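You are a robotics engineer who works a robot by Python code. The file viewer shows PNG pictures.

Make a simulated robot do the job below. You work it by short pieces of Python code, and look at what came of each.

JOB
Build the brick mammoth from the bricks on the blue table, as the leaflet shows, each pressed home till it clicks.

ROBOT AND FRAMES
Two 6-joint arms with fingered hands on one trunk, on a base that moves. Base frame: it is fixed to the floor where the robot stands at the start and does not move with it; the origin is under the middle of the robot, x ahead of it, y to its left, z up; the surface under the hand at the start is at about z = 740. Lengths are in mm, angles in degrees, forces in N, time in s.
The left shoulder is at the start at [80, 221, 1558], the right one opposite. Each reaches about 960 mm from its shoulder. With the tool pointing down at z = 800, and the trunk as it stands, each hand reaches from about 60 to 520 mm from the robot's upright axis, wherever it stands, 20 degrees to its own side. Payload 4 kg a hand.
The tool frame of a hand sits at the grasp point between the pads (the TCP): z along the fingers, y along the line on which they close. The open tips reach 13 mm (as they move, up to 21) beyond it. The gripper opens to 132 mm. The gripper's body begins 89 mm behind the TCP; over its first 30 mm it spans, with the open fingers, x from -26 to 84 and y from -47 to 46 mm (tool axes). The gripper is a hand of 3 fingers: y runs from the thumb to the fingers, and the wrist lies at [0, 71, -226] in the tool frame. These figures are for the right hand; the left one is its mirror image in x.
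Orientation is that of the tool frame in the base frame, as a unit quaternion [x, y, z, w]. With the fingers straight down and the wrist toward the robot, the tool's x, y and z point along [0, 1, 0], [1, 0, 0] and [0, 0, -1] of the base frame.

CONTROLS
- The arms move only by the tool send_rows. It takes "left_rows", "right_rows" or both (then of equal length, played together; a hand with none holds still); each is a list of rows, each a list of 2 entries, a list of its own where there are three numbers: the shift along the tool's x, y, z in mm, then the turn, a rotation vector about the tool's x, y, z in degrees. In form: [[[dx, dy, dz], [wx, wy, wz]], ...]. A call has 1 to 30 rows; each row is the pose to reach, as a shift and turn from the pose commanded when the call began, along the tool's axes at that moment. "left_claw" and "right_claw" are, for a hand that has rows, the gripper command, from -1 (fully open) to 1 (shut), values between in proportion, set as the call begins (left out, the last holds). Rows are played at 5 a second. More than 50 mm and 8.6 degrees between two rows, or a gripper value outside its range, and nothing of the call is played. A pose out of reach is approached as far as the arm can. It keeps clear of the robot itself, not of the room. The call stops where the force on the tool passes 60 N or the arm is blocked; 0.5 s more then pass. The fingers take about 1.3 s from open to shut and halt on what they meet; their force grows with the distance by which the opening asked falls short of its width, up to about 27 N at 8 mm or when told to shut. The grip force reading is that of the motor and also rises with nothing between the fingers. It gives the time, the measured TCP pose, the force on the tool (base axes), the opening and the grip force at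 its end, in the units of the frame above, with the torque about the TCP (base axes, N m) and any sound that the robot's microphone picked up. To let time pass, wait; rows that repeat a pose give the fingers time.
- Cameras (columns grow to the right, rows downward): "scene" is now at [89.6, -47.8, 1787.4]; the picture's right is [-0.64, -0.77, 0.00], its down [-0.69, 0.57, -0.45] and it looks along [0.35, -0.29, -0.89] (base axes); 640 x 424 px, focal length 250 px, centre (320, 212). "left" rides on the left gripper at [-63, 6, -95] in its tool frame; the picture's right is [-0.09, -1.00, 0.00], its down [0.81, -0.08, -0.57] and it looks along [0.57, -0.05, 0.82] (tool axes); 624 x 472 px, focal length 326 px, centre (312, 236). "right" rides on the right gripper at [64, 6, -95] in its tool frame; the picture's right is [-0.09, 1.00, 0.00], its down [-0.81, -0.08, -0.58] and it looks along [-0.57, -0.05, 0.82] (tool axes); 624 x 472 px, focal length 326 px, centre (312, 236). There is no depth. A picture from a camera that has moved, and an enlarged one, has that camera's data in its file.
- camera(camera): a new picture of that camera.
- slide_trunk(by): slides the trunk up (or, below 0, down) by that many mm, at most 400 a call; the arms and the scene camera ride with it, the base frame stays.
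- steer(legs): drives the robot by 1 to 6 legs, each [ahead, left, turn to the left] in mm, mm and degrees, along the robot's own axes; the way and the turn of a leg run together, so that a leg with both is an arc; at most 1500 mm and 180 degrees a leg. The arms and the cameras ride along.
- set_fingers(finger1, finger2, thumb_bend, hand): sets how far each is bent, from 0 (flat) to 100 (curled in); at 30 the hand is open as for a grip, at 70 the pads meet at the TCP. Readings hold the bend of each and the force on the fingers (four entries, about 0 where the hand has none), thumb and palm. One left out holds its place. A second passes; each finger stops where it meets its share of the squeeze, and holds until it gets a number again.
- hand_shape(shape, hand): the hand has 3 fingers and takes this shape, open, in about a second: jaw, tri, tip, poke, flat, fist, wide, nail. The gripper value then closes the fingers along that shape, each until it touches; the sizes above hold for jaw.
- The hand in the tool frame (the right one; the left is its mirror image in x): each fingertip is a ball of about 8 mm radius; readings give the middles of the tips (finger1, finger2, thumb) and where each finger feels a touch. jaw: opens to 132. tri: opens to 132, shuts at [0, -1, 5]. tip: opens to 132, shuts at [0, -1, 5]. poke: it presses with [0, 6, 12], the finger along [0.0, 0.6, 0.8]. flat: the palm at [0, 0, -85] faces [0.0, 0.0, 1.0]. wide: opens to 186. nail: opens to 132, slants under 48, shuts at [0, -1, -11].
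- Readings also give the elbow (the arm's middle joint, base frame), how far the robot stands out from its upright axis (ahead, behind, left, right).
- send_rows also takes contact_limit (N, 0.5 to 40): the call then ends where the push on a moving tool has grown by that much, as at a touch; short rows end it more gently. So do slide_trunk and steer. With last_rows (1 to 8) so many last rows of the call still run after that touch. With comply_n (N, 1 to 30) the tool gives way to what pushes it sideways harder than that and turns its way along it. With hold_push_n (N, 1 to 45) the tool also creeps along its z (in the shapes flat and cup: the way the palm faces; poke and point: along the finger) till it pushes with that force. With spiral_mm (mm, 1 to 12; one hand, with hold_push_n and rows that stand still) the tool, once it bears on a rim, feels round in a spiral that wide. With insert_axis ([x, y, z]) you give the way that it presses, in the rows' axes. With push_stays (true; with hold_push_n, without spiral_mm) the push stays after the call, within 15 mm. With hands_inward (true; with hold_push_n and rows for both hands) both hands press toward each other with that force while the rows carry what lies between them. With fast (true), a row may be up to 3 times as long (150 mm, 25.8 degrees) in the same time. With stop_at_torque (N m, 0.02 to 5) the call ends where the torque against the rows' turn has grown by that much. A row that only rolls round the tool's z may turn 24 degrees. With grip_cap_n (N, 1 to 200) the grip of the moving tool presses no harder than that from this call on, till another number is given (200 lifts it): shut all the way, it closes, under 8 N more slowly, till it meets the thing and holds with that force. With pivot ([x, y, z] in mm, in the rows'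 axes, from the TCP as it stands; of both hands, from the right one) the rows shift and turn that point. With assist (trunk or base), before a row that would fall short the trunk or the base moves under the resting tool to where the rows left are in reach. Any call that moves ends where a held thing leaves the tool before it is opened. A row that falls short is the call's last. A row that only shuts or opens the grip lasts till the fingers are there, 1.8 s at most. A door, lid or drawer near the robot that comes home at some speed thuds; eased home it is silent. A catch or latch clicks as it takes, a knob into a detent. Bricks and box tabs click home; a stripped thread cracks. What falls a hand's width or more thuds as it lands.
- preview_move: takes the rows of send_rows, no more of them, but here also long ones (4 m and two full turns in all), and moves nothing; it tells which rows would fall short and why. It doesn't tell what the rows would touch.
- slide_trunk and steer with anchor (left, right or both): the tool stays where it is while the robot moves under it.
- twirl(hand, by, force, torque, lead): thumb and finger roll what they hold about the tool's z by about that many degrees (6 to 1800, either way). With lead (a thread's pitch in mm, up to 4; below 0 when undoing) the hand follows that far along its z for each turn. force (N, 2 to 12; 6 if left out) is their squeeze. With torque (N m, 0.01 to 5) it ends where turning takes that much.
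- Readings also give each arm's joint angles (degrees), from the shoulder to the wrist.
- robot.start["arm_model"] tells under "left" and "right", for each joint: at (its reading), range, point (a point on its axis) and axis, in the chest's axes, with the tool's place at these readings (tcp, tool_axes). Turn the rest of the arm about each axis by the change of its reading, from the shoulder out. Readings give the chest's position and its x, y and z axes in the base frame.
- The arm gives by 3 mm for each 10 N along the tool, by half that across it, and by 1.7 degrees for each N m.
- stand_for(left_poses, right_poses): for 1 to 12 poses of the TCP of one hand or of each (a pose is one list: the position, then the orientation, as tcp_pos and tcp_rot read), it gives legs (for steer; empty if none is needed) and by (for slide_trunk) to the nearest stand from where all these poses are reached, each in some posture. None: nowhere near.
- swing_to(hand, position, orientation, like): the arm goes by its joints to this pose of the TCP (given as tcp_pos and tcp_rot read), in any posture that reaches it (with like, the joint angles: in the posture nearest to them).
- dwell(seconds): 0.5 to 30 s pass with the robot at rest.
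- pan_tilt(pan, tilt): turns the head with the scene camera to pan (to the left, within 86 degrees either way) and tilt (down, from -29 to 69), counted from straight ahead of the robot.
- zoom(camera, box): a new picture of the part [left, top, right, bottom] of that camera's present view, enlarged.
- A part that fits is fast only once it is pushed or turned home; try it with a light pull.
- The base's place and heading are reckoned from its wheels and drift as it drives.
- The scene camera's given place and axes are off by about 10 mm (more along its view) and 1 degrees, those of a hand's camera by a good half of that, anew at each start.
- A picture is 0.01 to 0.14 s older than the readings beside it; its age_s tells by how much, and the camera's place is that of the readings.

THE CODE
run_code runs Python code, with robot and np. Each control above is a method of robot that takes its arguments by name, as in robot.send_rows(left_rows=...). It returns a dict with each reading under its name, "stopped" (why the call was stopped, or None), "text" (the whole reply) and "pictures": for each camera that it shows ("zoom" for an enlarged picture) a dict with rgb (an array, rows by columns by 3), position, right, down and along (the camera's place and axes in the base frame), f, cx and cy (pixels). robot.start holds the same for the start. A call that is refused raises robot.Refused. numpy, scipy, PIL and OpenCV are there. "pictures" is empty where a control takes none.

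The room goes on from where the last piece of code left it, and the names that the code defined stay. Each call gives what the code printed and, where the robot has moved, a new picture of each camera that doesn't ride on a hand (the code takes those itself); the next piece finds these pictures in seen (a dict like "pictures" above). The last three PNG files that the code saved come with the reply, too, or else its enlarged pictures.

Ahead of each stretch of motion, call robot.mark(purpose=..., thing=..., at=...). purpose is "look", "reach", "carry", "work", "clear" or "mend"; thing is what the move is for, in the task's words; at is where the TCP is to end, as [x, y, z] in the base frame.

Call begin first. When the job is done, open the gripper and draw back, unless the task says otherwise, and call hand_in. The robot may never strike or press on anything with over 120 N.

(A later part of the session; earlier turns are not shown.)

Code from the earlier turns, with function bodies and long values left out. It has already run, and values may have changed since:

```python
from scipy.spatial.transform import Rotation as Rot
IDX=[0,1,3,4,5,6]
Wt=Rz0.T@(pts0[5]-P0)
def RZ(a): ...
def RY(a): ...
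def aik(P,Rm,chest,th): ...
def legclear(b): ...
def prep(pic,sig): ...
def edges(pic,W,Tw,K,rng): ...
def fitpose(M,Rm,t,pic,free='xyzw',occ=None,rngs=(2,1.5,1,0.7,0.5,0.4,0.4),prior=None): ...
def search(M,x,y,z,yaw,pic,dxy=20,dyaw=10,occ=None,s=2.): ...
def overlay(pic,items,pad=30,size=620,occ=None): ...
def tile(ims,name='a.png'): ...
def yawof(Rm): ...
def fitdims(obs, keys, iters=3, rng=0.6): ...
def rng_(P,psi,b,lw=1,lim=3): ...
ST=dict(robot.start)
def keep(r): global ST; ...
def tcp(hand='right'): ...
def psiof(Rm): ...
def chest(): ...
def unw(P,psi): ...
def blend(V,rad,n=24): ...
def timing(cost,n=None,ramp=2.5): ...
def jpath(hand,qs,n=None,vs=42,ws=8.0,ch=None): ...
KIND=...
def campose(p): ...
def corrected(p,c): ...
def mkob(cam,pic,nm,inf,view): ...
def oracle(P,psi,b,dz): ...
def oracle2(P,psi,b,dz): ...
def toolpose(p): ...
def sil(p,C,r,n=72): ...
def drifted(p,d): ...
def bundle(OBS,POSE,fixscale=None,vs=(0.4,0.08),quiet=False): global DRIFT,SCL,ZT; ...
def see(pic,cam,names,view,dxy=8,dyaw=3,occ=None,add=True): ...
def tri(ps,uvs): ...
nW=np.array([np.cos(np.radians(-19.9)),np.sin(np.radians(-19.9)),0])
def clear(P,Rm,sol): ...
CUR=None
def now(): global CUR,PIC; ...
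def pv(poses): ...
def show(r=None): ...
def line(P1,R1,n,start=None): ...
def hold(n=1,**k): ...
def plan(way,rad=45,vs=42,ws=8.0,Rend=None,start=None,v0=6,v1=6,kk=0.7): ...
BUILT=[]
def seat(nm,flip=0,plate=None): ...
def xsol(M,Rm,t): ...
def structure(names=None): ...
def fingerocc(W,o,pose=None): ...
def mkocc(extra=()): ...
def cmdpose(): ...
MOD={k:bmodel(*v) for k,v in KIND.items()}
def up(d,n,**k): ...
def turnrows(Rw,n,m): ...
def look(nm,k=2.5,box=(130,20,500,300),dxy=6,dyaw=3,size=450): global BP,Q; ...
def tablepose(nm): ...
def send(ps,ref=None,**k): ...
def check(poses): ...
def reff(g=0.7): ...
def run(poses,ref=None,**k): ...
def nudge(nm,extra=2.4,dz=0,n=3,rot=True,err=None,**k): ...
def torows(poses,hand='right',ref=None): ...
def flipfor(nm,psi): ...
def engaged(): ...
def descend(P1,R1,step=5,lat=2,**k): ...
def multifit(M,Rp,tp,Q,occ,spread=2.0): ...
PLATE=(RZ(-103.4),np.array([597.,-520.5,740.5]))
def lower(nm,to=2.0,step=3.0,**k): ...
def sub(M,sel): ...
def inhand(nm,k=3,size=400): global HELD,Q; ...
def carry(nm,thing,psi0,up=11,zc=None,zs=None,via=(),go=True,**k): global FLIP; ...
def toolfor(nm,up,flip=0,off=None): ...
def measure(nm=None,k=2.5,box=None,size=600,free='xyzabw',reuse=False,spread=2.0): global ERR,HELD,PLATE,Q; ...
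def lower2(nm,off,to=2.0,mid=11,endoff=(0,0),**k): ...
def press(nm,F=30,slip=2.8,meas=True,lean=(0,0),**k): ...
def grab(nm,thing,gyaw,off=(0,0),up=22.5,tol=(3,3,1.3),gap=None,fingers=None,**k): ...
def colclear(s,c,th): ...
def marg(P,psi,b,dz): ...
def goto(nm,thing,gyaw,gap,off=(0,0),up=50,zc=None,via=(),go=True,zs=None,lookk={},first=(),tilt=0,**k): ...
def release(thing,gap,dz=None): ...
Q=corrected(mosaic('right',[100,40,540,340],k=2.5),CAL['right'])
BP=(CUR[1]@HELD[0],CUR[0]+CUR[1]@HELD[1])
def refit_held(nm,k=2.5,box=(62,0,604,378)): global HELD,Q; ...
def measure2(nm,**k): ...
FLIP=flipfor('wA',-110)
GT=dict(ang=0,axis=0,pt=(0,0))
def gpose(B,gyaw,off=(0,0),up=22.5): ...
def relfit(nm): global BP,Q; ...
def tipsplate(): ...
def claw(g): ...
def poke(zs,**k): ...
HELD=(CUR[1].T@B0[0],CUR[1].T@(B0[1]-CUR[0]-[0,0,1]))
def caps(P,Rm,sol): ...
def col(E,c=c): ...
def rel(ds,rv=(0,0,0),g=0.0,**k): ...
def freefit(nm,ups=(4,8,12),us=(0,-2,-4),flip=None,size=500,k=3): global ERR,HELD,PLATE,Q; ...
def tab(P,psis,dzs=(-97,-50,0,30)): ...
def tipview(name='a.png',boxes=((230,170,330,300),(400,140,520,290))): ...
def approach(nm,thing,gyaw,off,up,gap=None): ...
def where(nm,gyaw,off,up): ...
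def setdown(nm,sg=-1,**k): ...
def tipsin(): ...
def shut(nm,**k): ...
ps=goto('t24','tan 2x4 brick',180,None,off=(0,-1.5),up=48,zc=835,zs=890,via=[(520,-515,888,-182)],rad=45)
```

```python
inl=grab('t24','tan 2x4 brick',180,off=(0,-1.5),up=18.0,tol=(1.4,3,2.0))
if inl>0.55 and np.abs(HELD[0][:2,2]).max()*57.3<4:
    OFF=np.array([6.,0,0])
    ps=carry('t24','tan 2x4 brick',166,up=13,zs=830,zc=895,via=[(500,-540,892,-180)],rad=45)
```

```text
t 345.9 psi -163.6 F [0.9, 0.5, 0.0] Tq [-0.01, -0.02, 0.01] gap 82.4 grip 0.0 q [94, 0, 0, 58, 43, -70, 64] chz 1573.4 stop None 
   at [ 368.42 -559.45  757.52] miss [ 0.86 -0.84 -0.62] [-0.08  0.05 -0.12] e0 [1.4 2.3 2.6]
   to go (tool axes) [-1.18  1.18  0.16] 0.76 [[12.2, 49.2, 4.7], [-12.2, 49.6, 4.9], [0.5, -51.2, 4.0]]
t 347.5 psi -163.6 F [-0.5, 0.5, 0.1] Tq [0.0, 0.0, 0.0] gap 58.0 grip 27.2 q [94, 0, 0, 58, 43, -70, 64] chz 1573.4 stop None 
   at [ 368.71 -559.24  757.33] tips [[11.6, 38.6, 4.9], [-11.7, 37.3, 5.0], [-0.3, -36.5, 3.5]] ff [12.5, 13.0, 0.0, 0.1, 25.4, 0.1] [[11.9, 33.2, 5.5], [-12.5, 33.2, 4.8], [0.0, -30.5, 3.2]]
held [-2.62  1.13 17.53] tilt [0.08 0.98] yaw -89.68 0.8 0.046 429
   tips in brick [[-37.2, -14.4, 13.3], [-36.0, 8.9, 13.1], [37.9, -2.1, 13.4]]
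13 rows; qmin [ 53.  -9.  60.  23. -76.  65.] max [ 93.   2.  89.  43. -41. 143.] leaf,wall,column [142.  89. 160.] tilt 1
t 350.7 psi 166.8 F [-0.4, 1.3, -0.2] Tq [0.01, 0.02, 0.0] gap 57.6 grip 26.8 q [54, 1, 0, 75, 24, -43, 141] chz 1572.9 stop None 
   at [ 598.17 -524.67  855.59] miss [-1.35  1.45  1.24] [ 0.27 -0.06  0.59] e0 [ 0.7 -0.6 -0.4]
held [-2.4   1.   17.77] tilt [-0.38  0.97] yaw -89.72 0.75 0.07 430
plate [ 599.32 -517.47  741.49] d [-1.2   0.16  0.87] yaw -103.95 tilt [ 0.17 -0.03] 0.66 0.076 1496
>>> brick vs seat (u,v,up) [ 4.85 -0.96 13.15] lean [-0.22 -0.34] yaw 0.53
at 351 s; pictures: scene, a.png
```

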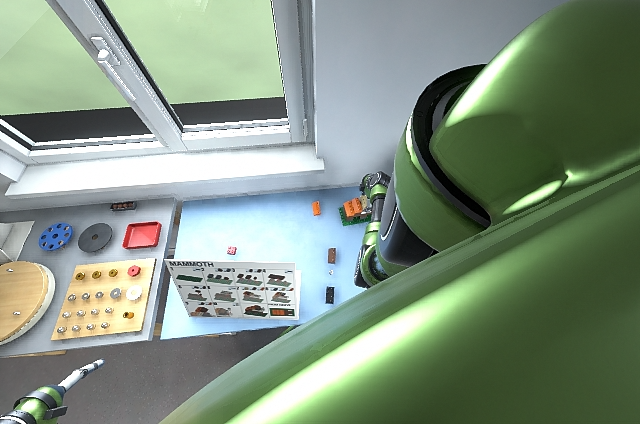

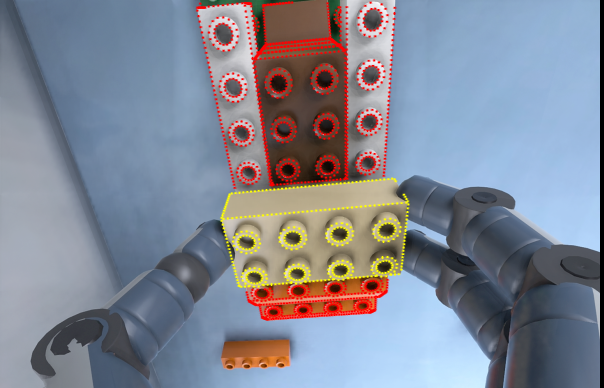

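```python
OFF=np.zeros(3)
setdown('t24',sg=1)
if engaged():
    robot.mark(purpose='work',thing='tan 2x4 brick',at=list(toolfor('t24',0,FLIP)[0]))
    print(press('t24',32))
```

```text
t 352.3 psi 166.0 F [0.3, 0.4, 1.2] Tq [0.06, 0.02, 0.01] gap 57.6 grip 26.7 q [52, 2, 0, 73, 24, -40, 142] chz 1573.0 stop None 
   at [ 601.29 -520.95  845.51] miss [ 0.98 -0.66  0.89] [-0.36 -0.23 -0.31] e0 [ 0.2  0.7 -0.3]
held [-2.49  1.05 17.63] tilt [0.   0.93] yaw -89.77 0.72 0.065 430
plate [ 600.51 -518.39  741.18] d [ 1.18 -0.92 -0.31] yaw -104.06 tilt [ 0.06 -0.02] 0.62 0.066 1418
>>> brick vs seat (u,v,up) [-0.23 -0.03  3.52] lean [ 0.07 -0.15] yaw -0.15
True
t 354.4 psi 166.0 F [0.9, 0.5, 1.9] Tq [0.0, 0.02, 0.01] gap 57.9 grip 27.4 q [53, 2, 0, 72, 24, -40, 142] chz 1572.3 stop None ['heard: click']
held [-2.58  1.55 17.2 ] tilt [0.16 1.  ] yaw -89.78 0.73 0.072 429
plate [ 601.01 -518.4   740.44] d [ 0.5  -0.01 -0.74] yaw -104.12 tilt [0.13 0.03] 0.64 0.069 1361
>>> brick vs seat (u,v,up) [-0.21  0.02 -0.18] lean [ 0.23 -0.11] yaw -0.12
True
at 354 s; pictures: scene, a.png
```

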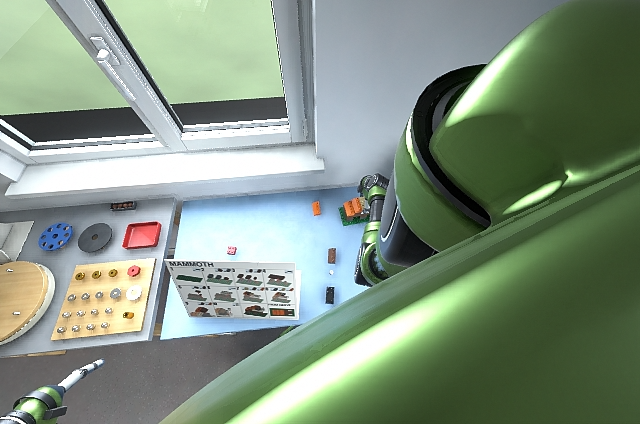

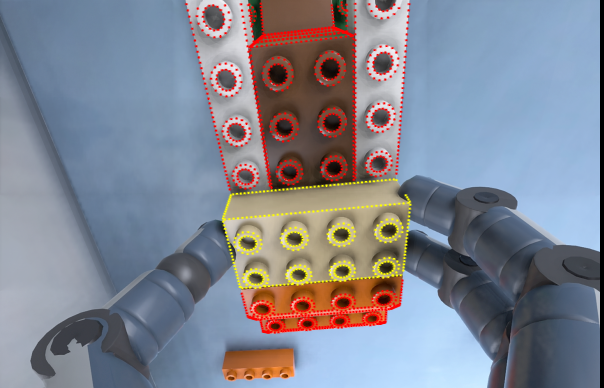

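```python
BUILT.append('t24'); c,th=chest()
for z in (758,788,830):
    tab(np.array([330.5,-223.4,z]),(-30.5,149.5),(0,15,30))
print('sb'); 
for z in (755,786): tab(np.array([473.7,-303.7,z]),(-29.5,150.5),(-40,0,30))
print('oA'); 
for z in (755,786): tab(np.array([710,-340.6,z]),(163.2,-16.8),(-100,-40,0,30))
print(ST['trunk travel left (down, up)'])
```

```text
[ 330. -223.  758.] -30.5 0 (array([  8., -24.,  81.,  23., -91.,  30.]), array([ 40., 323.]), 82)
   [ 330. -223.  758.] -30.5 15 (array([  8., -23.,  77.,  23., -88.,  29.]), array([ 40., 323.]), 87)
   [ 330. -223.  758.] -30.5 30 (array([  8., -21.,  73.,  23., -86.,  28.]), array([ 40., 323.]), 94)
   [ 330. -223.  758.] 149.5 0 (array([-59., -31.,  84., -42., -71., -56.]), array([ 74., 408.]), 238)
   [ 330. -223.  758.] 149.5 15 (array([-59., -29.,  80., -42., -69., -54.]), array([ 74., 408.]), 231)
   [ 330. -223.  758.] 149.5 30 (array([-59., -28.,  76., -43., -67., -52.]), array([ 74., 408.]), 224)
   [ 330. -223.  788.] -30.5 0 (array([  8., -27.,  89.,  23., -95.,  32.]), array([ 34., 326.]), 76)
   [ 330. -223.  788.] -30.5 15 (array([  8., -26.,  85.,  23., -93.,  31.]), array([ 34., 326.]), 78)
   [ 330. -223.  788.] -30.5 30 (array([  8., -24.,  81.,  23., -91.,  30.]), array([ 34., 326.]), 82)
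   [ 330. -223.  788.] 149.5 0 (array([-59., -34.,  92., -41., -74., -59.]), array([ 74., 399.]), 251)
   [ 330. -223.  788.] 149.5 15 (array([-59., -33.,  88., -41., -72., -57.]), array([ 74., 399.]), 245)
   [ 330. -223.  788.] 149.5 30 (array([-59., -31.,  84., -42., -71., -56.]), array([ 74., 399.]), 238)
   [ 330. -223.  830.] -30.5 0 (array([   8.,  -30.,   99.,   24., -101.,   35.]), array([ 33., 333.]), 72)
   [ 330. -223.  830.] -30.5 15 (array([  8., -29.,  95.,  23., -99.,  34.]), array([ 33., 333.]), 73)
   [ 330. -223.  830.] -30.5 30 (array([  8., -28.,  92.,  23., -97.,  33.]), array([ 33., 333.]), 74)
   [ 330. -223.  830.] 149.5 0 (array([-59., -38., 102., -40., -79., -63.]), array([ 75., 390.]), 266)
   [ 330. -223.  830.] 149.5 15 (array([-59., -37.,  98., -40., -77., -62.]), array([ 75., 390.]), 261)
   [ 330. -223.  830.] 149.5 30 (array([-59., -35.,  95., -40., -75., -60.]), array([ 75., 390.]), 255)
sb
   [ 474. -304.  755.] -29.5 -40 (array([  26.,   -7.,   75.,   12., -107.,   17.]), array([114., 161.]), 167)
   [ 474. -304.  755.] -29.5 0 (array([ 26.,  -3.,  63.,  11., -99.,  15.]), array([122., 161.]), 192)
   [ 474. -304.  755.] -29.5 30 (array([ 26.,   1.,  52.,  11., -92.,  14.]), array([131., 161.]), 219)
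   [ 474. -304.  755.] 150.5 -40 (array([  12.,  -25.,   89.,  -37.,  -35., -122.]), array([ 68., 247.]), 72)
   [ 474. -304.  755.] 150.5 0 (array([  12.,  -21.,   79.,  -44.,  -29., -114.]), array([ 68., 247.]), 87)
   [ 474. -304.  755.] 150.5 30 (array([  12.,  -18.,   70.,  -52.,  -26., -105.]), array([ 68., 247.]), 103)
   [ 474. -304.  786.] -29.5 -40 (array([  26.,   -9.,   83.,   12., -112.,   18.]), array([122., 165.]), 153)
   [ 474. -304.  786.] -29.5 0 (array([  26.,   -6.,   73.,   12., -105.,   17.]), array([131., 165.]), 172)
   [ 474. -304.  786.] -29.5 30 (array([ 26.,  -3.,  64.,  11., -99.,  15.]), array([133., 165.]), 191)
   [ 474. -304.  786.] 150.5 -40 (array([  12.,  -27.,   96.,  -33.,  -39., -127.]), array([ 68., 246.]), 66)
   [ 474. -304.  786.] 150.5 0 (array([  12.,  -24.,   87.,  -39.,  -33., -121.]), array([ 68., 246.]), 75)
   [ 474. -304.  786.] 150.5 30 (array([  12.,  -21.,   79.,  -44.,  -30., -114.]), array([ 68., 246.]), 86)
oA
   [ 710. -341.  755.] 163.2 -100 (array([  21.,    6.,   72.,  -11.,  -39., -163.]), array([83., 20.]), 247)
   [ 710. -341.  755.] 163.2 -40 (array([  21.,   10.,   55.,  -16.,  -26., -158.]), array([102.,  20.]), 277)
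   [ 710. -341.  755.] 163.2 0 (array([  21.,   17.,   37.,  -26.,  -16., -147.]), array([126.,  20.]), 317)
   [ 710. -341.  755.] 163.2 30 None
   [ 710. -341.  755.] -16.8 -100 None
   [ 710. -341.  755.] -16.8 -40 None
   [ 710. -341.  755.] -16.8 0 None
   [ 710. -341.  755.] -16.8 30 None
   [ 710. -341.  786.] 163.2 -100 (array([  21.,    4.,   79.,  -10.,  -44., -165.]), array([85., 11.]), 238)
   [ 710. -341.  786.] 163.2 -40 (array([  21.,    8.,   65.,  -13.,  -33., -161.]), array([104.,  11.]), 259)
   [ 710. -341.  786.] 163.2 0 (array([  21.,   12.,   52.,  -17.,  -24., -156.]), array([124.,  11.]), 284)
   [ 710. -341.  786.] 163.2 30 (array([  21.,   17.,   38.,  -25.,  -16., -147.]), array([145.,  11.]), 316)
   [ 710. -341.  786.] -16.8 -100 (array([  23.,   32.,   38.,    5., -110.,    8.]), array([155., -26.]), 402)
   [ 710. -341.  786.] -16.8 -40 None
   [ 710. -341.  786.] -16.8 0 None
   [ 710. -341.  786.] -16.8 30 None
[-826.0, 14.0]
at 354 s; pictures: none, as the robot has not moved
```

```python
release('tan 2x4 brick',84)
via=[(540,-440,895,-160),(410,-285,815,-60)]
ps=goto('black','black 2x4 brick',0,None,off=(0,1.5),up=44,zc=796,zs=895,via=via,rad=45,go=False)
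c,th=chest()
for p,r in ps[::2]:
    s=aik(p,r,c,th); print(p.round(),round(psiof(r)),s[0].round(), caps(p,r,s), round(col(s[1],c)))
```

```text
t 355.6 psi 166.0 F [-0.4, -0.1, 0.2] Tq [-0.01, 0.0, 0.0] gap 84.5 grip 0.1 q [53, 2, 0, 72, 24, -40, 142] chz 1573.7 stop None 
   ff [0.0, 0.0, 0.0, 0.1, 0.1, 0.0]
25 rows; qmin [  7. -25.  73.  22. -98.  32.] max [ 53.   2.  94.  40. -40. 144.] leaf,wall,column [33. 89. 64.] tilt 1
psi -30.46139198765896 every row is in reach
[ 602. -521.  849.] 166 [ 52.   2.   0.  73.  23. -40. 143.] [244. 209. 244. 237. 219. 212. 170. 230.] 221
[ 596. -513.  881.] 169 [ 52.  -1.   0.  82.  23. -47. 142.] [245. 210. 245. 251. 230. 221. 180. 237.] 203
[ 568. -477.  895.] -176 [ 53.  -7.   0.  90.  31. -56. 126.] [251. 208. 243. 279. 268. 256. 215. 261.] 167
[ 542. -444.  891.] -160 [ 53. -11.   0.  93.  37. -65. 110.] [259. 204. 239. 285. 274. 271. 250. 282.] 143
[ 520. -416.  882.] -144 [ 53. -13.   0.  94.  40. -73.  96.] [265. 201. 235. 270. 240. 237. 260. 261.] 129
[ 499. -392.  870.] -129 [ 53. -14.   0.  93.  40. -81.  83.] [270. 198. 229. 256. 210. 208. 231. 226.] 121
[ 479. -367.  857.] -113 [ 51. -16.   0.  91.  39. -87.  71.] [275. 194. 220. 238. 182. 180. 204. 194.] 114
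[ 459. -343.  845.] -97 [ 48. -17.   0.  90.  35. -93.  60.] [281. 189. 208. 216. 156. 154. 179. 166.] 106
[ 438. -319.  832.] -82 [ 43. -18.   0.  89.  31. -96.  50.] [290. 185. 192. 190. 133. 131. 157. 141.] 97
[ 416. -294.  820.] -66 [ 36. -19.   0.  87.  27. -98.  41.] [302. 184. 168. 158. 112. 110. 130. 119.] 85
[ 384. -265.  809.] -51 [ 27. -22.   0.  87.  24. -98.  34.] [323. 189. 135. 118.  92.  90.  86. 100.] 70
[ 346. -234.  798.] -36 [ 14. -25.   0.  87.  23. -95.  32.] [351. 204.  95.  78.  79.  77.  43.  91.] 68
[ 331. -222.  784.] -30 [  7. -25.   0.  84.  23. -92.  32.] [355. 205.  80.  63.  76.  73.  33.  91.] 81
at 356 s; pictures: scene
```

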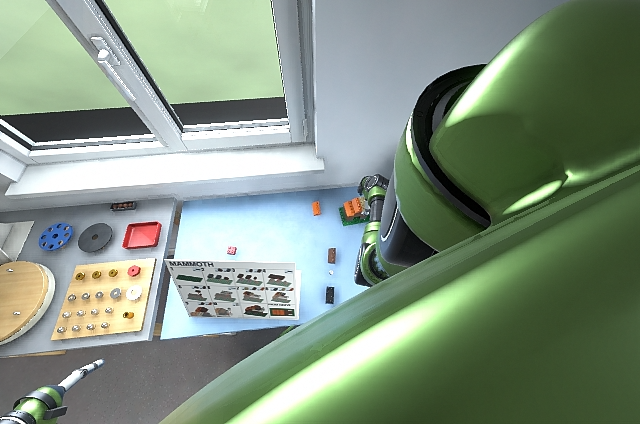

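```python
via=[(545,-440,895,-160),(425,-272,815,-52)]
ps=goto('black','black 2x4 brick',0,None,off=(0,1.5),up=44,zc=796,zs=895,via=via,rad=45)
```

```text
25 rows; qmin [  7. -25.  73.  22. -99.  32.] max [ 53.   2.  93.  40. -40. 144.] leaf,wall,column [33. 89. 73.] tilt 1
t 361.0 psi -30.5 F [0.7, 0.6, 0.4] Tq [0.02, 0.01, -0.01] gap 84.8 grip 0.0 q [6, -26, 0, 85, 24, -92, 33] chz 1574.2 stop None 
   at [ 330.96 -220.9   785.45] miss [-0.34  1.17  1.35] [-0.15 -0.14 -0.1 ] e0 [-0.9 -0.4 -0.4]
black [ 331.31 -223.04  740.11] yaw -30.45 d [0.8 0.3] 0.76 0.093 450
at 361 s; pictures: scene, a.png
```

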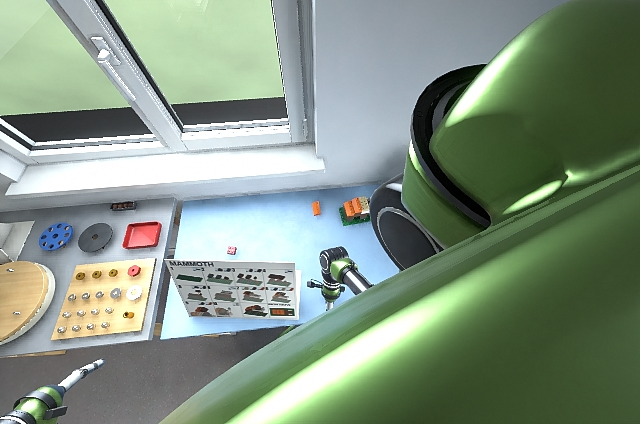

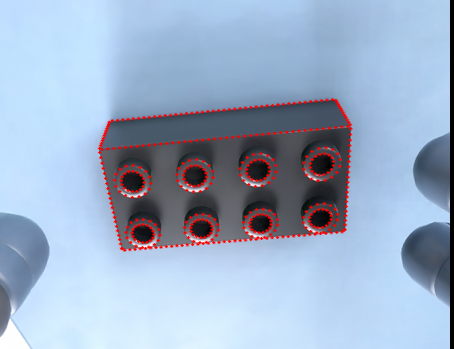

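```python
inl=grab('black','black 2x4 brick',0,off=(0,1.5),up=18.0,tol=(1.4,3,2.0))
if inl>0.55 and np.abs(HELD[0][:2,2]).max()*57.3<4:
    OFF=np.array([6.,0,0])
    ps=carry('black','black 2x4 brick',166,up=13,zs=800,zc=898,via=[(425,-272,825,-52),(530,-450,898,-155)],rad=40)
```

```text
t 362.7 psi -30.2 F [-0.5, -0.1, 0.4] Tq [-0.01, 0.04, 0.03] gap 84.8 grip 0.0 q [7, -22, 0, 77, 23, -89, 30] chz 1574.2 stop None 
   at [ 329.54 -223.53  758.83] miss [-2.53 -1.78  0.72] [0.09 0.32 0.39] e0 [0.3 1.7 1.4]
   to go (tool axes) [-0.69  0.46  1.05] 0.74 [[12.9, 50.3, 5.6], [-12.1, 50.3, 4.8], [0.5, -51.7, 3.8]]
t 364.4 psi -30.3 F [-0.1, -0.3, 0.2] Tq [0.01, -0.05, -0.05] gap 57.7 grip 27.1 q [7, -22, 0, 77, 23, -89, 30] chz 1574.2 stop None 
   at [ 329.67 -223.53  758.72] tips [[12.2, 37.3, 5.0], [-12.3, 37.3, 4.7], [-0.6, -37.0, 3.3]] ff [12.7, 12.7, 0.0, 0.0, 25.3, 0.1] [[12.0, 31.5, 5.3], [-11.5, 31.7, 4.6], [0.3, -31.3, 3.1]]
held [-2.25  0.56 18.04] tilt [-0.11  0.92] yaw 90.25 0.72 0.084 427
   tips in brick [[36.5, 14.6, 13.6], [36.6, -9.9, 13.9], [-37.8, 1.5, 14.1]]
26 rows; qmin [   8.  -25.   70.   22. -101.   29.] max [ 57.   5.  94.  40. -43. 138.] leaf,wall,column [36. 85. 71.] tilt 1
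t 370.3 psi 165.9 F [0.4, 0.2, 0.4] Tq [-0.01, -0.03, -0.02] gap 57.6 grip 27.0 q [58, 3, 0, 73, 26, -44, 137] chz 1574.0 stop None 
   at [ 590.16 -557.45  856.23] miss [-2.11  0.15  1.53] [-0.15 -0.09 -0.34] e0 [-1.6 -0.9  1. ]
held [-2.09  0.63 18.04] tilt [-0.17  1.08] yaw 90.27 0.69 0.092 427
plate [ 599.79 -517.65  739.57] d [-1.22  0.74 -0.87] yaw -104.28 tilt [ 0.2  -0.12] 0.69 0.088 1908
>>> brick vs seat (u,v,up) [ 6.76 -0.82 15.47] lean [-0.31 -0.38] yaw -0.20
at 370 s; pictures: scene, a.png
```

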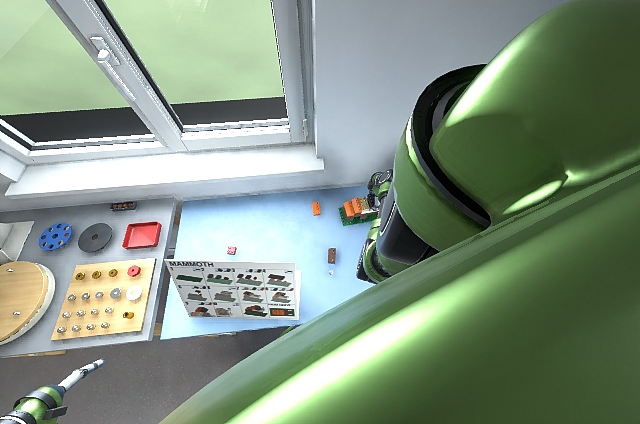

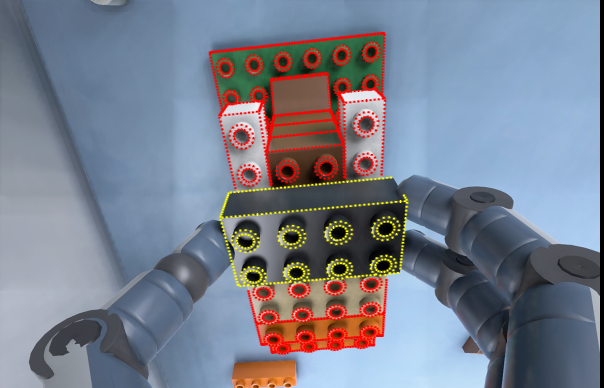

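```python
OFF=np.zeros(3)
r=run([toolfor('black',z,FLIP,(o,0)) for z,o in ((13,4.2),(10.8,2.0),(9,0.5),(7.5,0),(6,0),(4,0),(2.2,0))],contact_limit=5); measure('black'); print(engaged())
if engaged():
    robot.mark(purpose='work',thing='black 2x4 brick',at=list(toolfor('black',0,FLIP)[0]))
    print(press('black',32))
```

```text
t 372.0 psi 165.9 F [-0.8, -0.9, 4.2] Tq [-0.02, -0.07, 0.02] gap 57.6 grip 27.1 q [57, 4, 0, 70, 27, -42, 137] chz 1573.8 stop None 
   at [ 592.95 -550.79  844.93] miss [0.28 0.4  1.98] [ 0.14 -0.05 -0.01] e0 [-1.8  0.6  1.9]
held [-2.05  0.07 17.76] tilt [-0.23  0.49] yaw 90.19 0.72 0.096 431
plate [ 600.45 -517.57  740.61] d [0.65 0.09 1.04] yaw -104.11 tilt [ 0.18 -0.09] 0.71 0.084 1851
>>> brick vs seat (u,v,up) [-0.18  0.06  3.4 ] lean [0.12 0.6 ] yaw -0.11
True
t 374.8 psi 165.8 F [-0.3, 0.4, -0.6] Tq [0.01, -0.01, 0.04] gap 59.0 grip 27.5 q [57, 4, 0, 69, 27, -42, 136] chz 1573.5 stop None ['heard: click']
held [-2.13  2.09 17.11] tilt [-0.19  1.18] yaw 90.19 0.63 0.08 431
plate [ 598.66 -518.57  739.82] d [-1.78 -1.   -0.79] yaw -104.21 tilt [ 0.3  -0.01] 0.71 0.085 1825
>>> brick vs seat (u,v,up) [-0.2   0.06 -0.11] lean [ 0.23 -0.03] yaw -0.07
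True
at 375 s; pictures: scene, a.png
```

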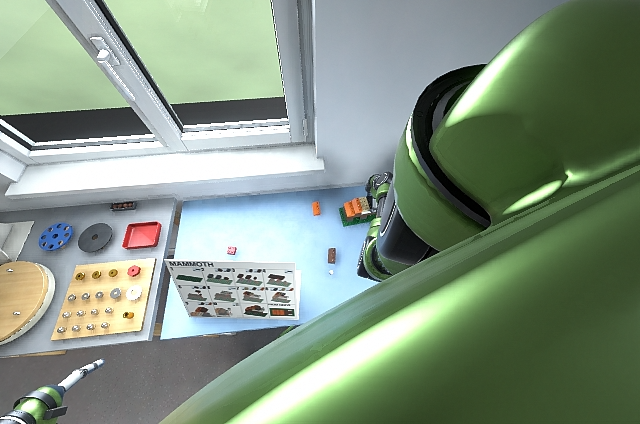

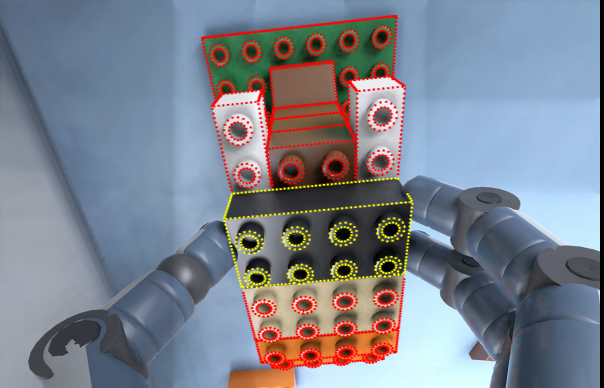

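```python
BUILT.append('black'); c,th=chest()
for dz in (15,0,-20):
  for ang in (-8,-10,-12,-14,10):
    GT.update(ang=ang,axis=1,pt=(-2.5,0)); out=[]
    for upz in (16.5,30,46,70):
        P1,R1_=gpose(tablepose('oA'),90,(-2.5,0),upz); cc=np.array([c[0],c[1],1558+dz]); s=aik(P1,R1_,cc,th)
        out.append(None if s is None else (s[0].round()[[3,4,5,6]].astype(int).tolist(),round(clear(P1,R1_,s)[1])))
    print(dz,ang,out)
GT.update(ang=-11); P1,R1_=gpose(tablepose('oA'),90,(-2.5,0),16.5); B=tablepose('oA')
print([(B[0].T@(P1+R1_@np.array(tp)-B[1])).round(1) for tp in ([12,37,5],[-12,37,5],[0,-37,3.5])]); GT['ang']=0
```

```text
15 -8 [([27, 18, -7, 172], 18), ([37, 10, -13, 180], 13), ([46, 7, -18, -177], 10), ([55, 6, -24, -176], 9)]
15 -10 [([26, 35, -8, 155], 19), ([37, 20, -13, 170], 13), ([45, 15, -18, 176], 10), ([55, 11, -24, 180], 10)]
15 -12 [([25, 52, -9, 139], 19), ([36, 30, -14, 161], 13), ([45, 22, -18, 169], 9), ([54, 17, -24, 175], 9)]
15 -14 [([23, 66, -10, 126], 19), ([35, 40, -14, 152], 13), ([44, 29, -19, 163], 9), ([54, 22, -24, 170], 9)]
15 10 [None, ([30, -55, -22, -121], 15), ([40, -44, -26, -133], 12), ([51, -36, -31, -142], 12)]
0 -8 [([38, 10, -14, -180], 18), ([45, 7, -18, -178], 13), ([52, 6, -22, -176], 10), ([60, 5, -28, -175], 9)]
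0 -10 [([38, 19, -14, 171], 19), ([45, 15, -18, 176], 13), ([52, 12, -22, 179], 10), ([60, 10, -28, -179], 10)]
0 -12 [([37, 29, -14, 162], 19), ([44, 22, -18, 169], 13), ([51, 18, -22, 173], 9), ([59, 15, -28, 177], 9)]
0 -14 [([36, 38, -15, 153], 19), ([44, 30, -18, 162], 13), ([51, 24, -22, 168], 9), ([59, 20, -28, 173], 9)]
0 10 [([31, -54, -22, -123], 21), ([40, -45, -26, -132], 15), ([47, -39, -29, -139], 12), ([56, -33, -34, -146], 12)]
-20 -8 [([48, 7, -20, -177], 18), ([53, 6, -23, -176], 13), ([59, 5, -27, -175], 10), ([66, 4, -32, -174], 9)]
-20 -10 [([48, 14, -20, 177], 19), ([53, 12, -23, 179], 13), ([59, 10, -27, -179], 10), ([66, 9, -32, -177], 10)]
-20 -12 [([47, 20, -20, 171], 19), ([53, 18, -23, 174], 13), ([58, 15, -27, 177], 9), ([65, 13, -32, 179], 9)]
-20 -14 [([47, 27, -20, 165], 19), ([52, 23, -23, 169], 13), ([58, 20, -27, 172], 9), ([65, 17, -32, 176], 9)]
-20 10 [([43, -42, -27, -135], 21), ([49, -37, -30, -140], 15), ([55, -34, -33, -145], 12), ([63, -30, -38, -150], 12)]
[array([-14.2,  37. ,   9.2]), array([ 9.3, 37. , 13.8]), array([ -2.7, -37. ,  13. ])]
at 375 s; pictures: none, as the robot has not moved
```

```python
from scipy.spatial.transform import Slerp
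def path(keys,start=None,rad=40,vs=38,ws=7.5,v0=7,v1=7,kk=0.45):
    """keys: (position, rotation matrix); corners blended, orientation slerped along the way"""
    P,Rm=start or CUR; pts=[[*P,0]]+[[*k[0],i+1] for i,k in enumerate(keys)]
    D=blend(pts,rad); sl=Slerp(np.arange(len(pts)),Rot.from_matrix([Rm]+[k[1] for k in keys])); RR=sl(D[:,3].clip(0,len(keys)))
    dl=np.linalg.norm(np.diff(D[:,:3],axis=0),axis=1); s_=np.r_[0,np.cumsum(dl)]; sm=(s_[1:]+s_[:-1])/2
    ve=np.minimum(vs,np.minimum(v0+kk*sm,v1+kk*(s_[-1]-sm))); ang=np.degrees((RR[1:]*RR[:-1].inv()).magnitude())
    cost=np.r_[0,np.cumsum(np.maximum(dl/ve,ang/ws)+1e-9)]; n=int(np.ceil(cost[-1])); u=np.interp(np.arange(1,n+1)/n*cost[-1],cost,np.arange(len(D)))
    return [(np.array([np.interp(x,np.arange(len(D)),D[:,k]) for k in range(3)]),sl(float(np.clip(np.interp(x,np.arange(len(D)),D[:,3]),0,len(keys)))).as_matrix()) for x in u]
def report(ps,ref=None,step=1):
    c,th=chest()
    for p,r in ps[::step]:
        s=aik(p,r,c,th); print(p.round(),round(psiof(r)),None if s is None else (s[0].round()[IDX],np.round(clear(p,r,s)),round(col(s[1],c))))
    o=robot.preview_move(right_rows=torows(ps[:30],ref=ref or CUR)); print(o['text'][:400])
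RX=lambda a: Rot.from_euler('x',a,degrees=True).as_matrix()
release('black 2x4 brick',84)
GT.update(ang=-10,axis=1,pt=(-2.5,0)); Pg,Rg=gpose(tablepose('oA'),90,(-2.5,0),16.3)
GT['ang']=-12.5; Ph,Rh=gpose(tablepose('oA'),90,(-2.5,0),46); Ph=Pg+[0,0,30]; Rh=Rh@RX(6); GT['ang']=-10
print('wrist offset',(Rh@Wt).round(),(Rg@Wt).round())
keys=[(CUR[0]+[0,0,52],CUR[1]),(np.array([640,-410,885.]),Rh@RZ(-6)),(Ph+np.r_[-nW[:2]*14,35],Rh@RZ(-3)),(Ph,Rh)]
ps=path(keys); report(ps+line(Pg,Rg,3,start=(Ph,Rh)))
```

```text
t 376.3 psi 165.8 F [-0.8, 0.2, -0.8] Tq [0.0, 0.02, -0.02] gap 82.5 grip 0.0 q [57, 4, 0, 69, 27, -42, 136] chz 1573.5 stop None 
   ff [0.0, 0.1, 0.0, 0.0, 0.0, 0.1]
wrist offset [-103.  -18.  212.] [-79. -17. 222.]
[ 594. -552.  849.] 166 (array([ 57.,   5.,  70.,  26., -42., 138.]), array([138.,  85.]), 237)
[ 594. -551.  862.] 166 (array([ 57.,   4.,  73.,  25., -44., 139.]), array([140.,  85.]), 232)
[ 596. -544.  880.] 166 (array([ 56.,   2.,  78.,  23., -47., 143.]), array([150.,  86.]), 224)
[ 605. -518.  890.] 166 (array([ 54.,   0.,  82.,  26., -48., 144.]), array([173.,  87.]), 210)
[ 616. -483.  889.] 167 (array([ 51.,  -2.,  83.,  28., -46., 146.]), array([203.,  90.]), 198)
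[ 627. -449.  887.] 167 (array([ 47.,  -4.,  84.,  31., -43., 147.]), array([196.,  72.]), 187)
[ 641. -416.  881.] 168 (array([ 44.,  -5.,  83.,  35., -39., 147.]), array([186.,  47.]), 181)
[ 658. -388.  865.] 167 (array([ 38.,  -3.,  79.,  31., -33., 153.]), array([171.,  33.]), 189)
[ 676. -364.  844.] 166 (array([ 33.,  -1.,  72.,  28., -27., 160.]), array([157.,  38.]), 207)
[ 691. -349.  823.] 165 (array([ 30.,   3.,  64.,  25., -22., 164.]), array([146.,  35.]), 229)
[ 701. -344.  806.] 164 (array([ 28.,   6.,  57.,  25., -17., 166.]), array([142.,  30.]), 249)
[ 706. -343.  794.] 163 (array([ 28.,   8.,  52.,  27., -14., 165.]), array([141.,  26.]), 265)
[ 709. -344.  786.] 162 (array([ 28.,  10.,  48.,  29., -12., 163.]), array([142.,  24.]), 276)
[ 709. -344.  776.] 162 (array([ 27.,  13.,  42.,  29., -11., 163.]), array([145.,  20.]), 293)
[ 709. -344.  766.] 163 (array([ 27.,  16.,  36.,  30., -10., 161.]), array([150.,  19.]), 314)
[ 709. -344.  756.] 163 (array([ 27.,  21.,  26.,  38.,  -8., 153.]), array([160.,  19.]), 344)
every row is in reach
right fingertips at the last pose, as now bent (base frame): [[657.0, -338.0, 750.0], [663.0, -316.0, 754.0], [757.0, -356.0, 753.0]]
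at 376 s; pictures: scene
```

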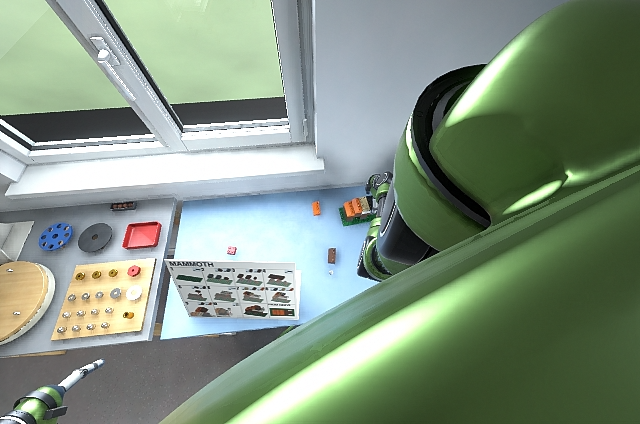

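```python
ref=reff(1.0); ps=path(keys,start=ref)
robot.mark(purpose='reach',thing='last orange slope',at=list(Pg)); r=send(ps,ref=ref)
if not r['stopped']: look('oA')
```

```text
t 379.5 psi 162.0 F [0.7, 0.1, 0.3] Tq [0.02, 0.01, 0.0] gap 82.6 grip 0.1 q [28, 8, 0, 51, 27, -14, 166] chz 1572.5 stop None 
   at [ 708.5  -343.86  787.02] miss [-0.63 -0.07  0.69] [0.17 0.08 0.14] e0 [0.9 0.  1.2]
oA [ 708.55 -339.36  738.77] yaw 73.17 d [-1.5  1.2] 0.58 0.077 359
at 380 s; pictures: scene, a.png
```

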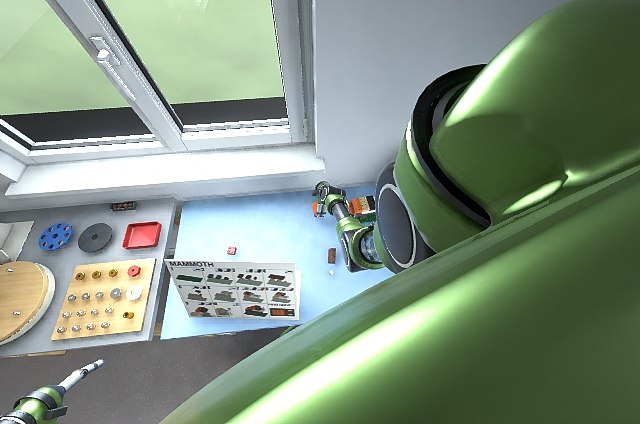

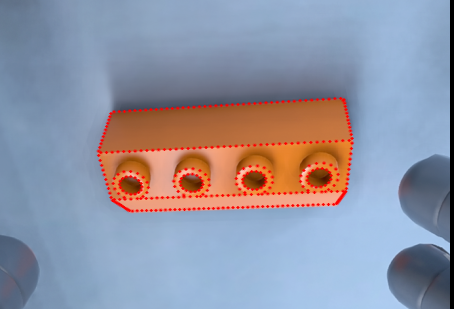

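```python
P1,R1_=gpose(BP,90,(-2.3,0),16.8); ps=line(P1,R1_,6); report(ps,step=2)
r=run(ps,contact_limit=5); where('oA',90,(-2.3,0),16.8)
```

```text
[ 708. -344.  782.] 162 (array([ 28.,  11.,  46.,  28., -12., 163.]), array([142.,  22.]), 282)
[ 708. -343.  771.] 163 (array([ 27.,  14.,  40.,  28., -11., 164.]), array([146.,  20.]), 300)
[ 708. -343.  761.] 163 (array([ 27.,  18.,  33.,  30., -10., 161.]), array([151.,  20.]), 323)
every row is in reach
right fingertips at the last pose, as now bent (base frame): [[657.0, -337.0, 750.0], [663.0, -314.0, 754.0], [757.0, -355.0, 753.0]]
t 381.5 psi 163.2 F [1.3, 0.4, 3.5] Tq [-0.03, 0.16, -0.01] gap 82.5 grip 0.1 q [26, 18, 0, 31, 27, -10, 164] chz 1572.6 stop None 
   at [ 707.6  -341.4   754.99] miss [-0.04  0.95 -0.54] [-0.08  0.02  0.03] e0 [ 1.2 -0.4 -1. ]
   to go (tool axes) [-0.38  1.03 -0.49] 0.58 yaw 0.04 tips in brick [[-13.7, 48.5, 9.2], [9.2, 49.2, 13.4], [-2.9, -52.5, 12.5]]
at 382 s; pictures: scene, a.png
```

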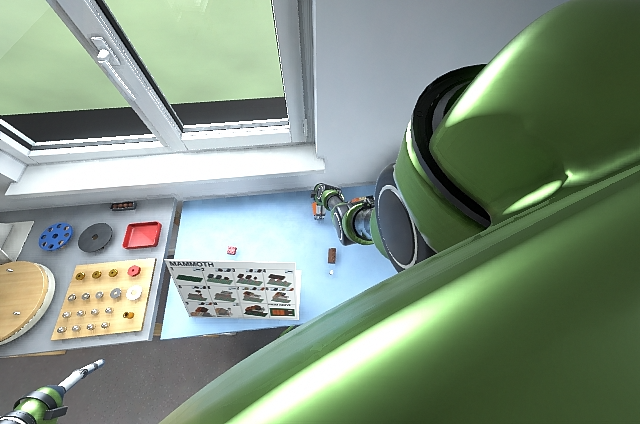

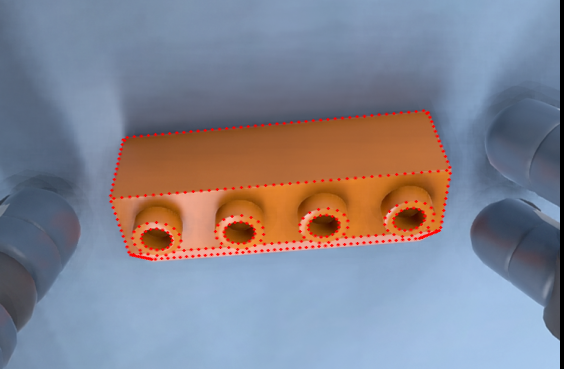

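```python
inl=shut('oA',grip_cap_n=14); print(np.degrees(np.arccos((CUR[1]@HELD[0])[2,2])))
```

```text
t 383.2 psi 163.1 F [-2.2, 1.5, 5.4] Tq [0.02, 0.33, -0.06] gap 61.4 grip 14.0 q [26, 19, 0, 30, 27, -10, 164] chz 1572.9 stop None 
   at [ 708.31 -342.57  757.1 ] tips [[11.8, 44.7, 4.9], [-12.5, 40.0, 4.5], [0.2, -36.1, 3.9]] ff [5.7, 6.0, 0.0, 0.1, 6.0, 0.1] [[15.5, 46.2, 14.6], [-11.3, 33.7, 5.5], [0.4, -28.8, 3.7]]
held [ 0.64  2.39 15.92] tilt [-12.4    0.76] yaw -178.43 0.65 0.086 327
[[-14.4, 41.8, 8.9], [9.4, 37.7, 14.5], [-1.1, -38.7, 11.3]]
2.728284005758176
at 383 s; pictures: scene, a.png
```

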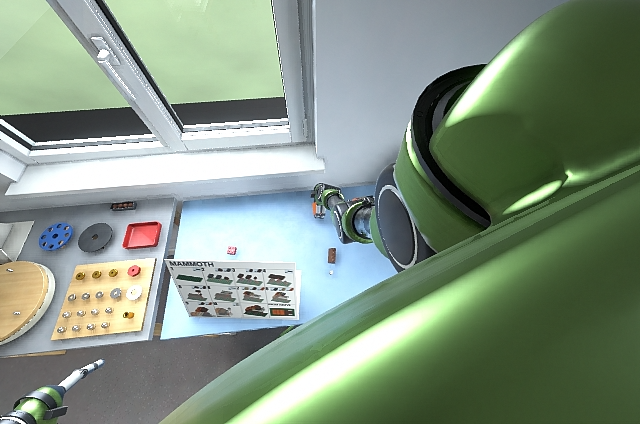

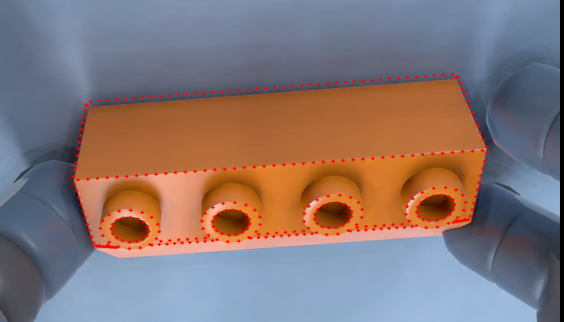

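```python
robot.mark(purpose='carry',thing='last orange slope',at=list(toolfor('oA',0,0)[0]))
r=run(line(CUR[0]+[0,0,6],CUR[1]@RY(0)@RX(1.0),2),ref=CUR); print(ST['right_fingertips'],ST['right_finger forces'],ST.get('right_touch'))
HELD=(Rg.T@tablepose('oA')[0],HELD[1]); refit_held('oA')
```

```text
t 384.3 psi 163.1 F [0.1, 0.9, 0.2] Tq [-0.01, 0.0, -0.02] gap 59.0 grip 14.2 q [26, 16, 0, 36, 23, -11, 167] chz 1573.8 stop None 
   at [ 709.27 -342.36  761.61] miss [ 0.96  0.21 -1.49] [ 0.01 -0.55  0.16] e0 [ 1.2 -0.4 -1. ]
[[11.7, 41.0, 5.2], [-12.5, 40.0, 4.5], [-0.3, -34.9, 3.1]] [4.7, 9.5, 0.0, 0.1, 14.1, 0.0] [[12.3, 34.1, 5.2], [-11.0, 34.3, 4.9], [0.4, -29.0, 4.0]]
held [ 0.75  2.79 15.65] tilt [-12.29   1.36] yaw -178.27 0.59 0.088 [[-14.0, 37.6, 8.8], [9.5, 37.2, 14.6], [-0.5, -38.0, 11.6]]
at 384 s; pictures: scene, a.png
```

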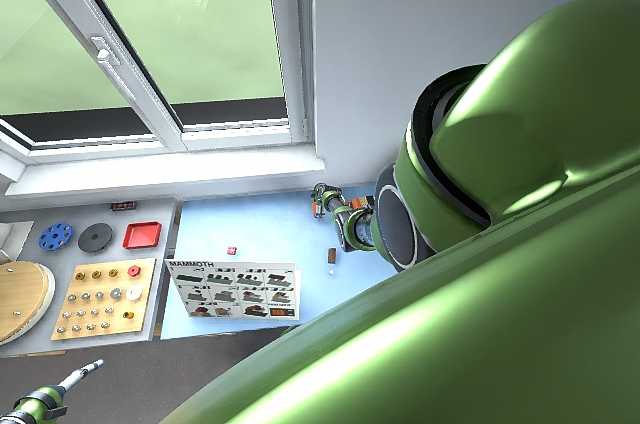

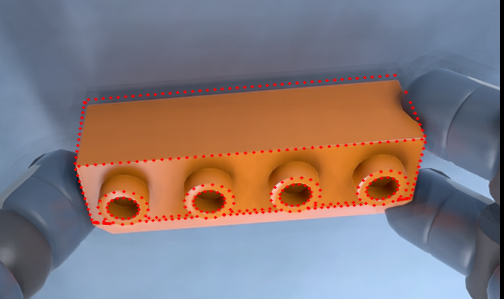

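```python
def refit_tilt(nm,das=(0,3,6,9,-3)):
    global HELD
    P,Rt=CUR; Rm0,t0=Rt@HELD[0],P+Rt@HELD[1]; top=t0+Rm0@[-8 if KIND[nm][0]=='slope' else 0,0,20]; best=None
    for a in das:
        Rw=Rot.from_rotvec(Rt[:,1]*np.radians(a)).as_matrix(); o=fitpose(MOD[nm],Rw@Rm0,top+Rw@(t0-top),Q,free='xyzabw',occ=mkocc(),rngs=(1,0.7,0.5,0.4,0.4))
        print(a,((Rt.T@o[0])[:2,2]*57.3).round(1),o[2]['inl'],o[2]['n'])
        if best is None or o[2]['inl']>best[2]['inl']: best=o
    Rm,t,inf=best; HELD=(Rt.T@Rm,Rt.T@(t-P)); print('held',HELD[1].round(2),'tilt',(HELD[0][:2,2]*57.3).round(2),'yaw %.2f'%yawof(HELD[0]),inf['inl'],inf['rms'],[(HELD[0].T@(np.array(tp)-HELD[1])).round(1).tolist() for tp in ST['right_fingertips']])
    tile([overlay(Q,[(MOD[nm],Rm,t)],size=600,pad=100,occ=mkocc())])
refit_tilt('oA',(0,3,6,9,-3,-6,-9))
```

```text
0 [-12.3   1.4] 0.58 316
3 [-8.5  1.2] 0.58 335
6 [-12.3   1.3] 0.58 316
9 [-12.3   1.4] 0.59 317
-3 [-7.7  1.2] 0.66 337
-6 [-7.7  1.2] 0.63 337
-9 [-7.7  1.2] 0.68 338
held [-1.27  2.89 15.44] tilt [-7.69  1.18] yaw -178.72 0.68 0.082 [[-15.1, 37.6, 9.2], [8.8, 37.0, 13.1], [-1.8, -38.1, 11.3]]
at 384 s; pictures: a.png
```

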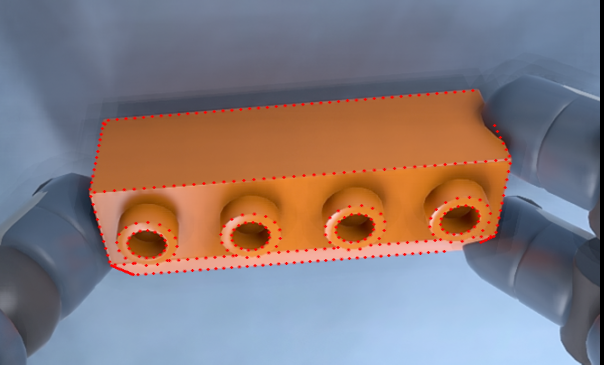

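```python
FLIP=0; OFF=np.zeros(3)
P1,R1_=toolfor('oA',12,0); print(P1,psiof(R1_))
ref=reff(1.0)
keys=[(Ph+np.r_[-nW[:2]*5,0],Rh),(Ph+np.r_[-nW[:2]*25,45],Rh@RZ(-3)),(np.array([635,-420,900.]),Rh@RZ(-6)),(np.r_[P1[:2],905],R1_),(P1,R1_)]
ps=path(keys,start=ref,v1=6,rad=35); report(ps,ref=ref,step=2)
tx=robot.preview_move(right_rows=torows(ps,ref=ref))['text']
if 'every row' in tx:
    robot.mark(purpose='carry',thing='last orange slope',at=list(P1)); r=send(ps,ref=ref)
    if not r['stopped']: measure('oA')
```

```text
[ 601.73 -522.56  869.27] 167.06290151705014
[ 707. -342.  770.] 163 (array([ 27.,  14.,  40.,  26., -11., 165.]), array([145.,  22.]), 301)
[ 698. -340.  802.] 163 (array([ 28.,   6.,  57.,  24., -16., 168.]), array([139.,  34.]), 247)
[ 669. -363.  854.] 166 (array([ 33.,  -3.,  76.,  26., -29., 161.]), array([159.,  36.]), 195)
[ 638. -417.  893.] 168 (array([ 44.,  -5.,  86.,  34., -41., 148.]), array([189.,  49.]), 176)
[ 614. -484.  903.] 167 (array([ 53.,  -1.,  85.,  31., -51., 145.]), array([199.,  90.]), 201)
[ 603. -520.  887.] 167 (array([ 56.,   3.,  79.,  29., -52., 142.]), array([163.,  88.]), 225)
[ 602. -523.  869.] 167 (array([ 56.,   4.,  74.,  31., -49., 139.]), array([157.,  87.]), 231)
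every row is in reach
right fingertips at the last pose, as now bent (base frame): [[559.0, -523.0, 864.0], [565.0, -500.0, 867.0], [636.0, -529.0, 865.0]]
t 387.6 psi 167.2 F [0.8, -0.5, 0.0] Tq [-0.01, 0.07, -0.02] gap 58.9 grip 13.6 q [57, 3, 0, 76, 31, -50, 139] chz 1573.5 stop None 
   at [ 602.39 -521.63  869.13] miss [ 0.67  0.92 -0.13] [ 0.15 -0.08  0.07] e0 [ 0.8 -0.2 -0.3]
held [-1.01  2.75 15.61] tilt [-8.12  1.36] yaw -178.63 0.58 0.087 338
plate [ 598.58 -518.49  740.11] d [-0.08  0.07  0.29] yaw -104.16 tilt [ 0.15 -0.04] 0.65 0.081 1104
>>> brick vs seat (u,v,up) [-0.95  0.95 11.38] lean [-0.33 -0.1 ] yaw -0.05
at 388 s; pictures: scene, a.png
```

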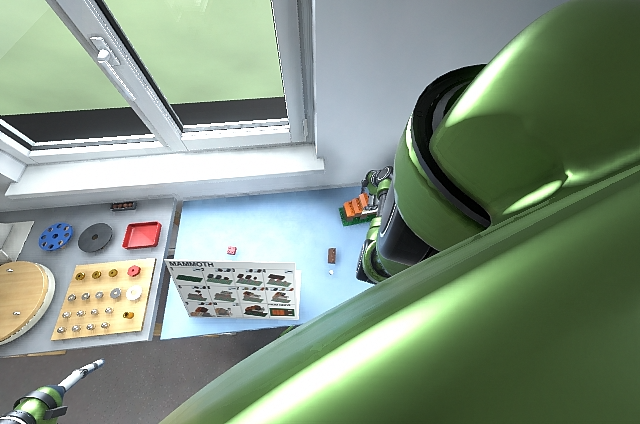

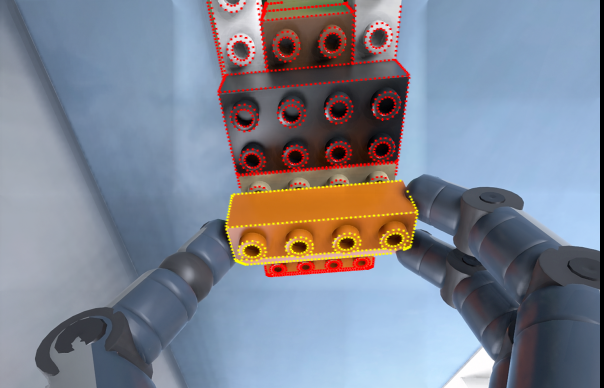

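```python
def debias(lean=1.1,du=-0.17):
    """remove the known bias of the fit of a slope (plate axes): top leans toward +u by lean"""
    global HELD
    P,Rt=CUR; Rm,t=Rt@HELD[0],P+Rt@HELD[1]; top=t+Rm@[0,0,19.2]; Rw=Rot.from_rotvec(PLATE[0][:,1]*np.radians(-lean)).as_matrix()
    Rm,t=Rw@Rm,top+Rw@(t-top)-PLATE[0][:,0]*du; HELD=(Rt.T@Rm,Rt.T@(t-P))
debias(); lower('oA',to=2.4,contact_limit=5); print(engaged())
```

```text
t 389.4 psi 167.2 F [1.3, -0.5, 0.1] Tq [0.02, -0.04, -0.01] gap 58.9 grip 14.0 q [58, 4, 0, 73, 33, -50, 138] chz 1573.5 stop None 
   at [ 600.33 -520.8   860.46] miss [-0.95  1.36  0.38] [-0.12  0.12  0.  ] e0 [ 1.1 -0.2  0.3]
held [-1.11  2.55 15.44] tilt [-7.66  1.43] yaw -178.66 0.7 0.081 336
plate [ 597.9  -517.15  739.38] d [-0.68  1.34 -0.73] yaw -104.16 tilt [ 0.15 -0.02] 0.62 0.086 1244
>>> brick vs seat (u,v,up) [-0.5  -0.07  3.69] lean [1.45 0.04] yaw 0.01
True
at 389 s; pictures: scene, a.png
```

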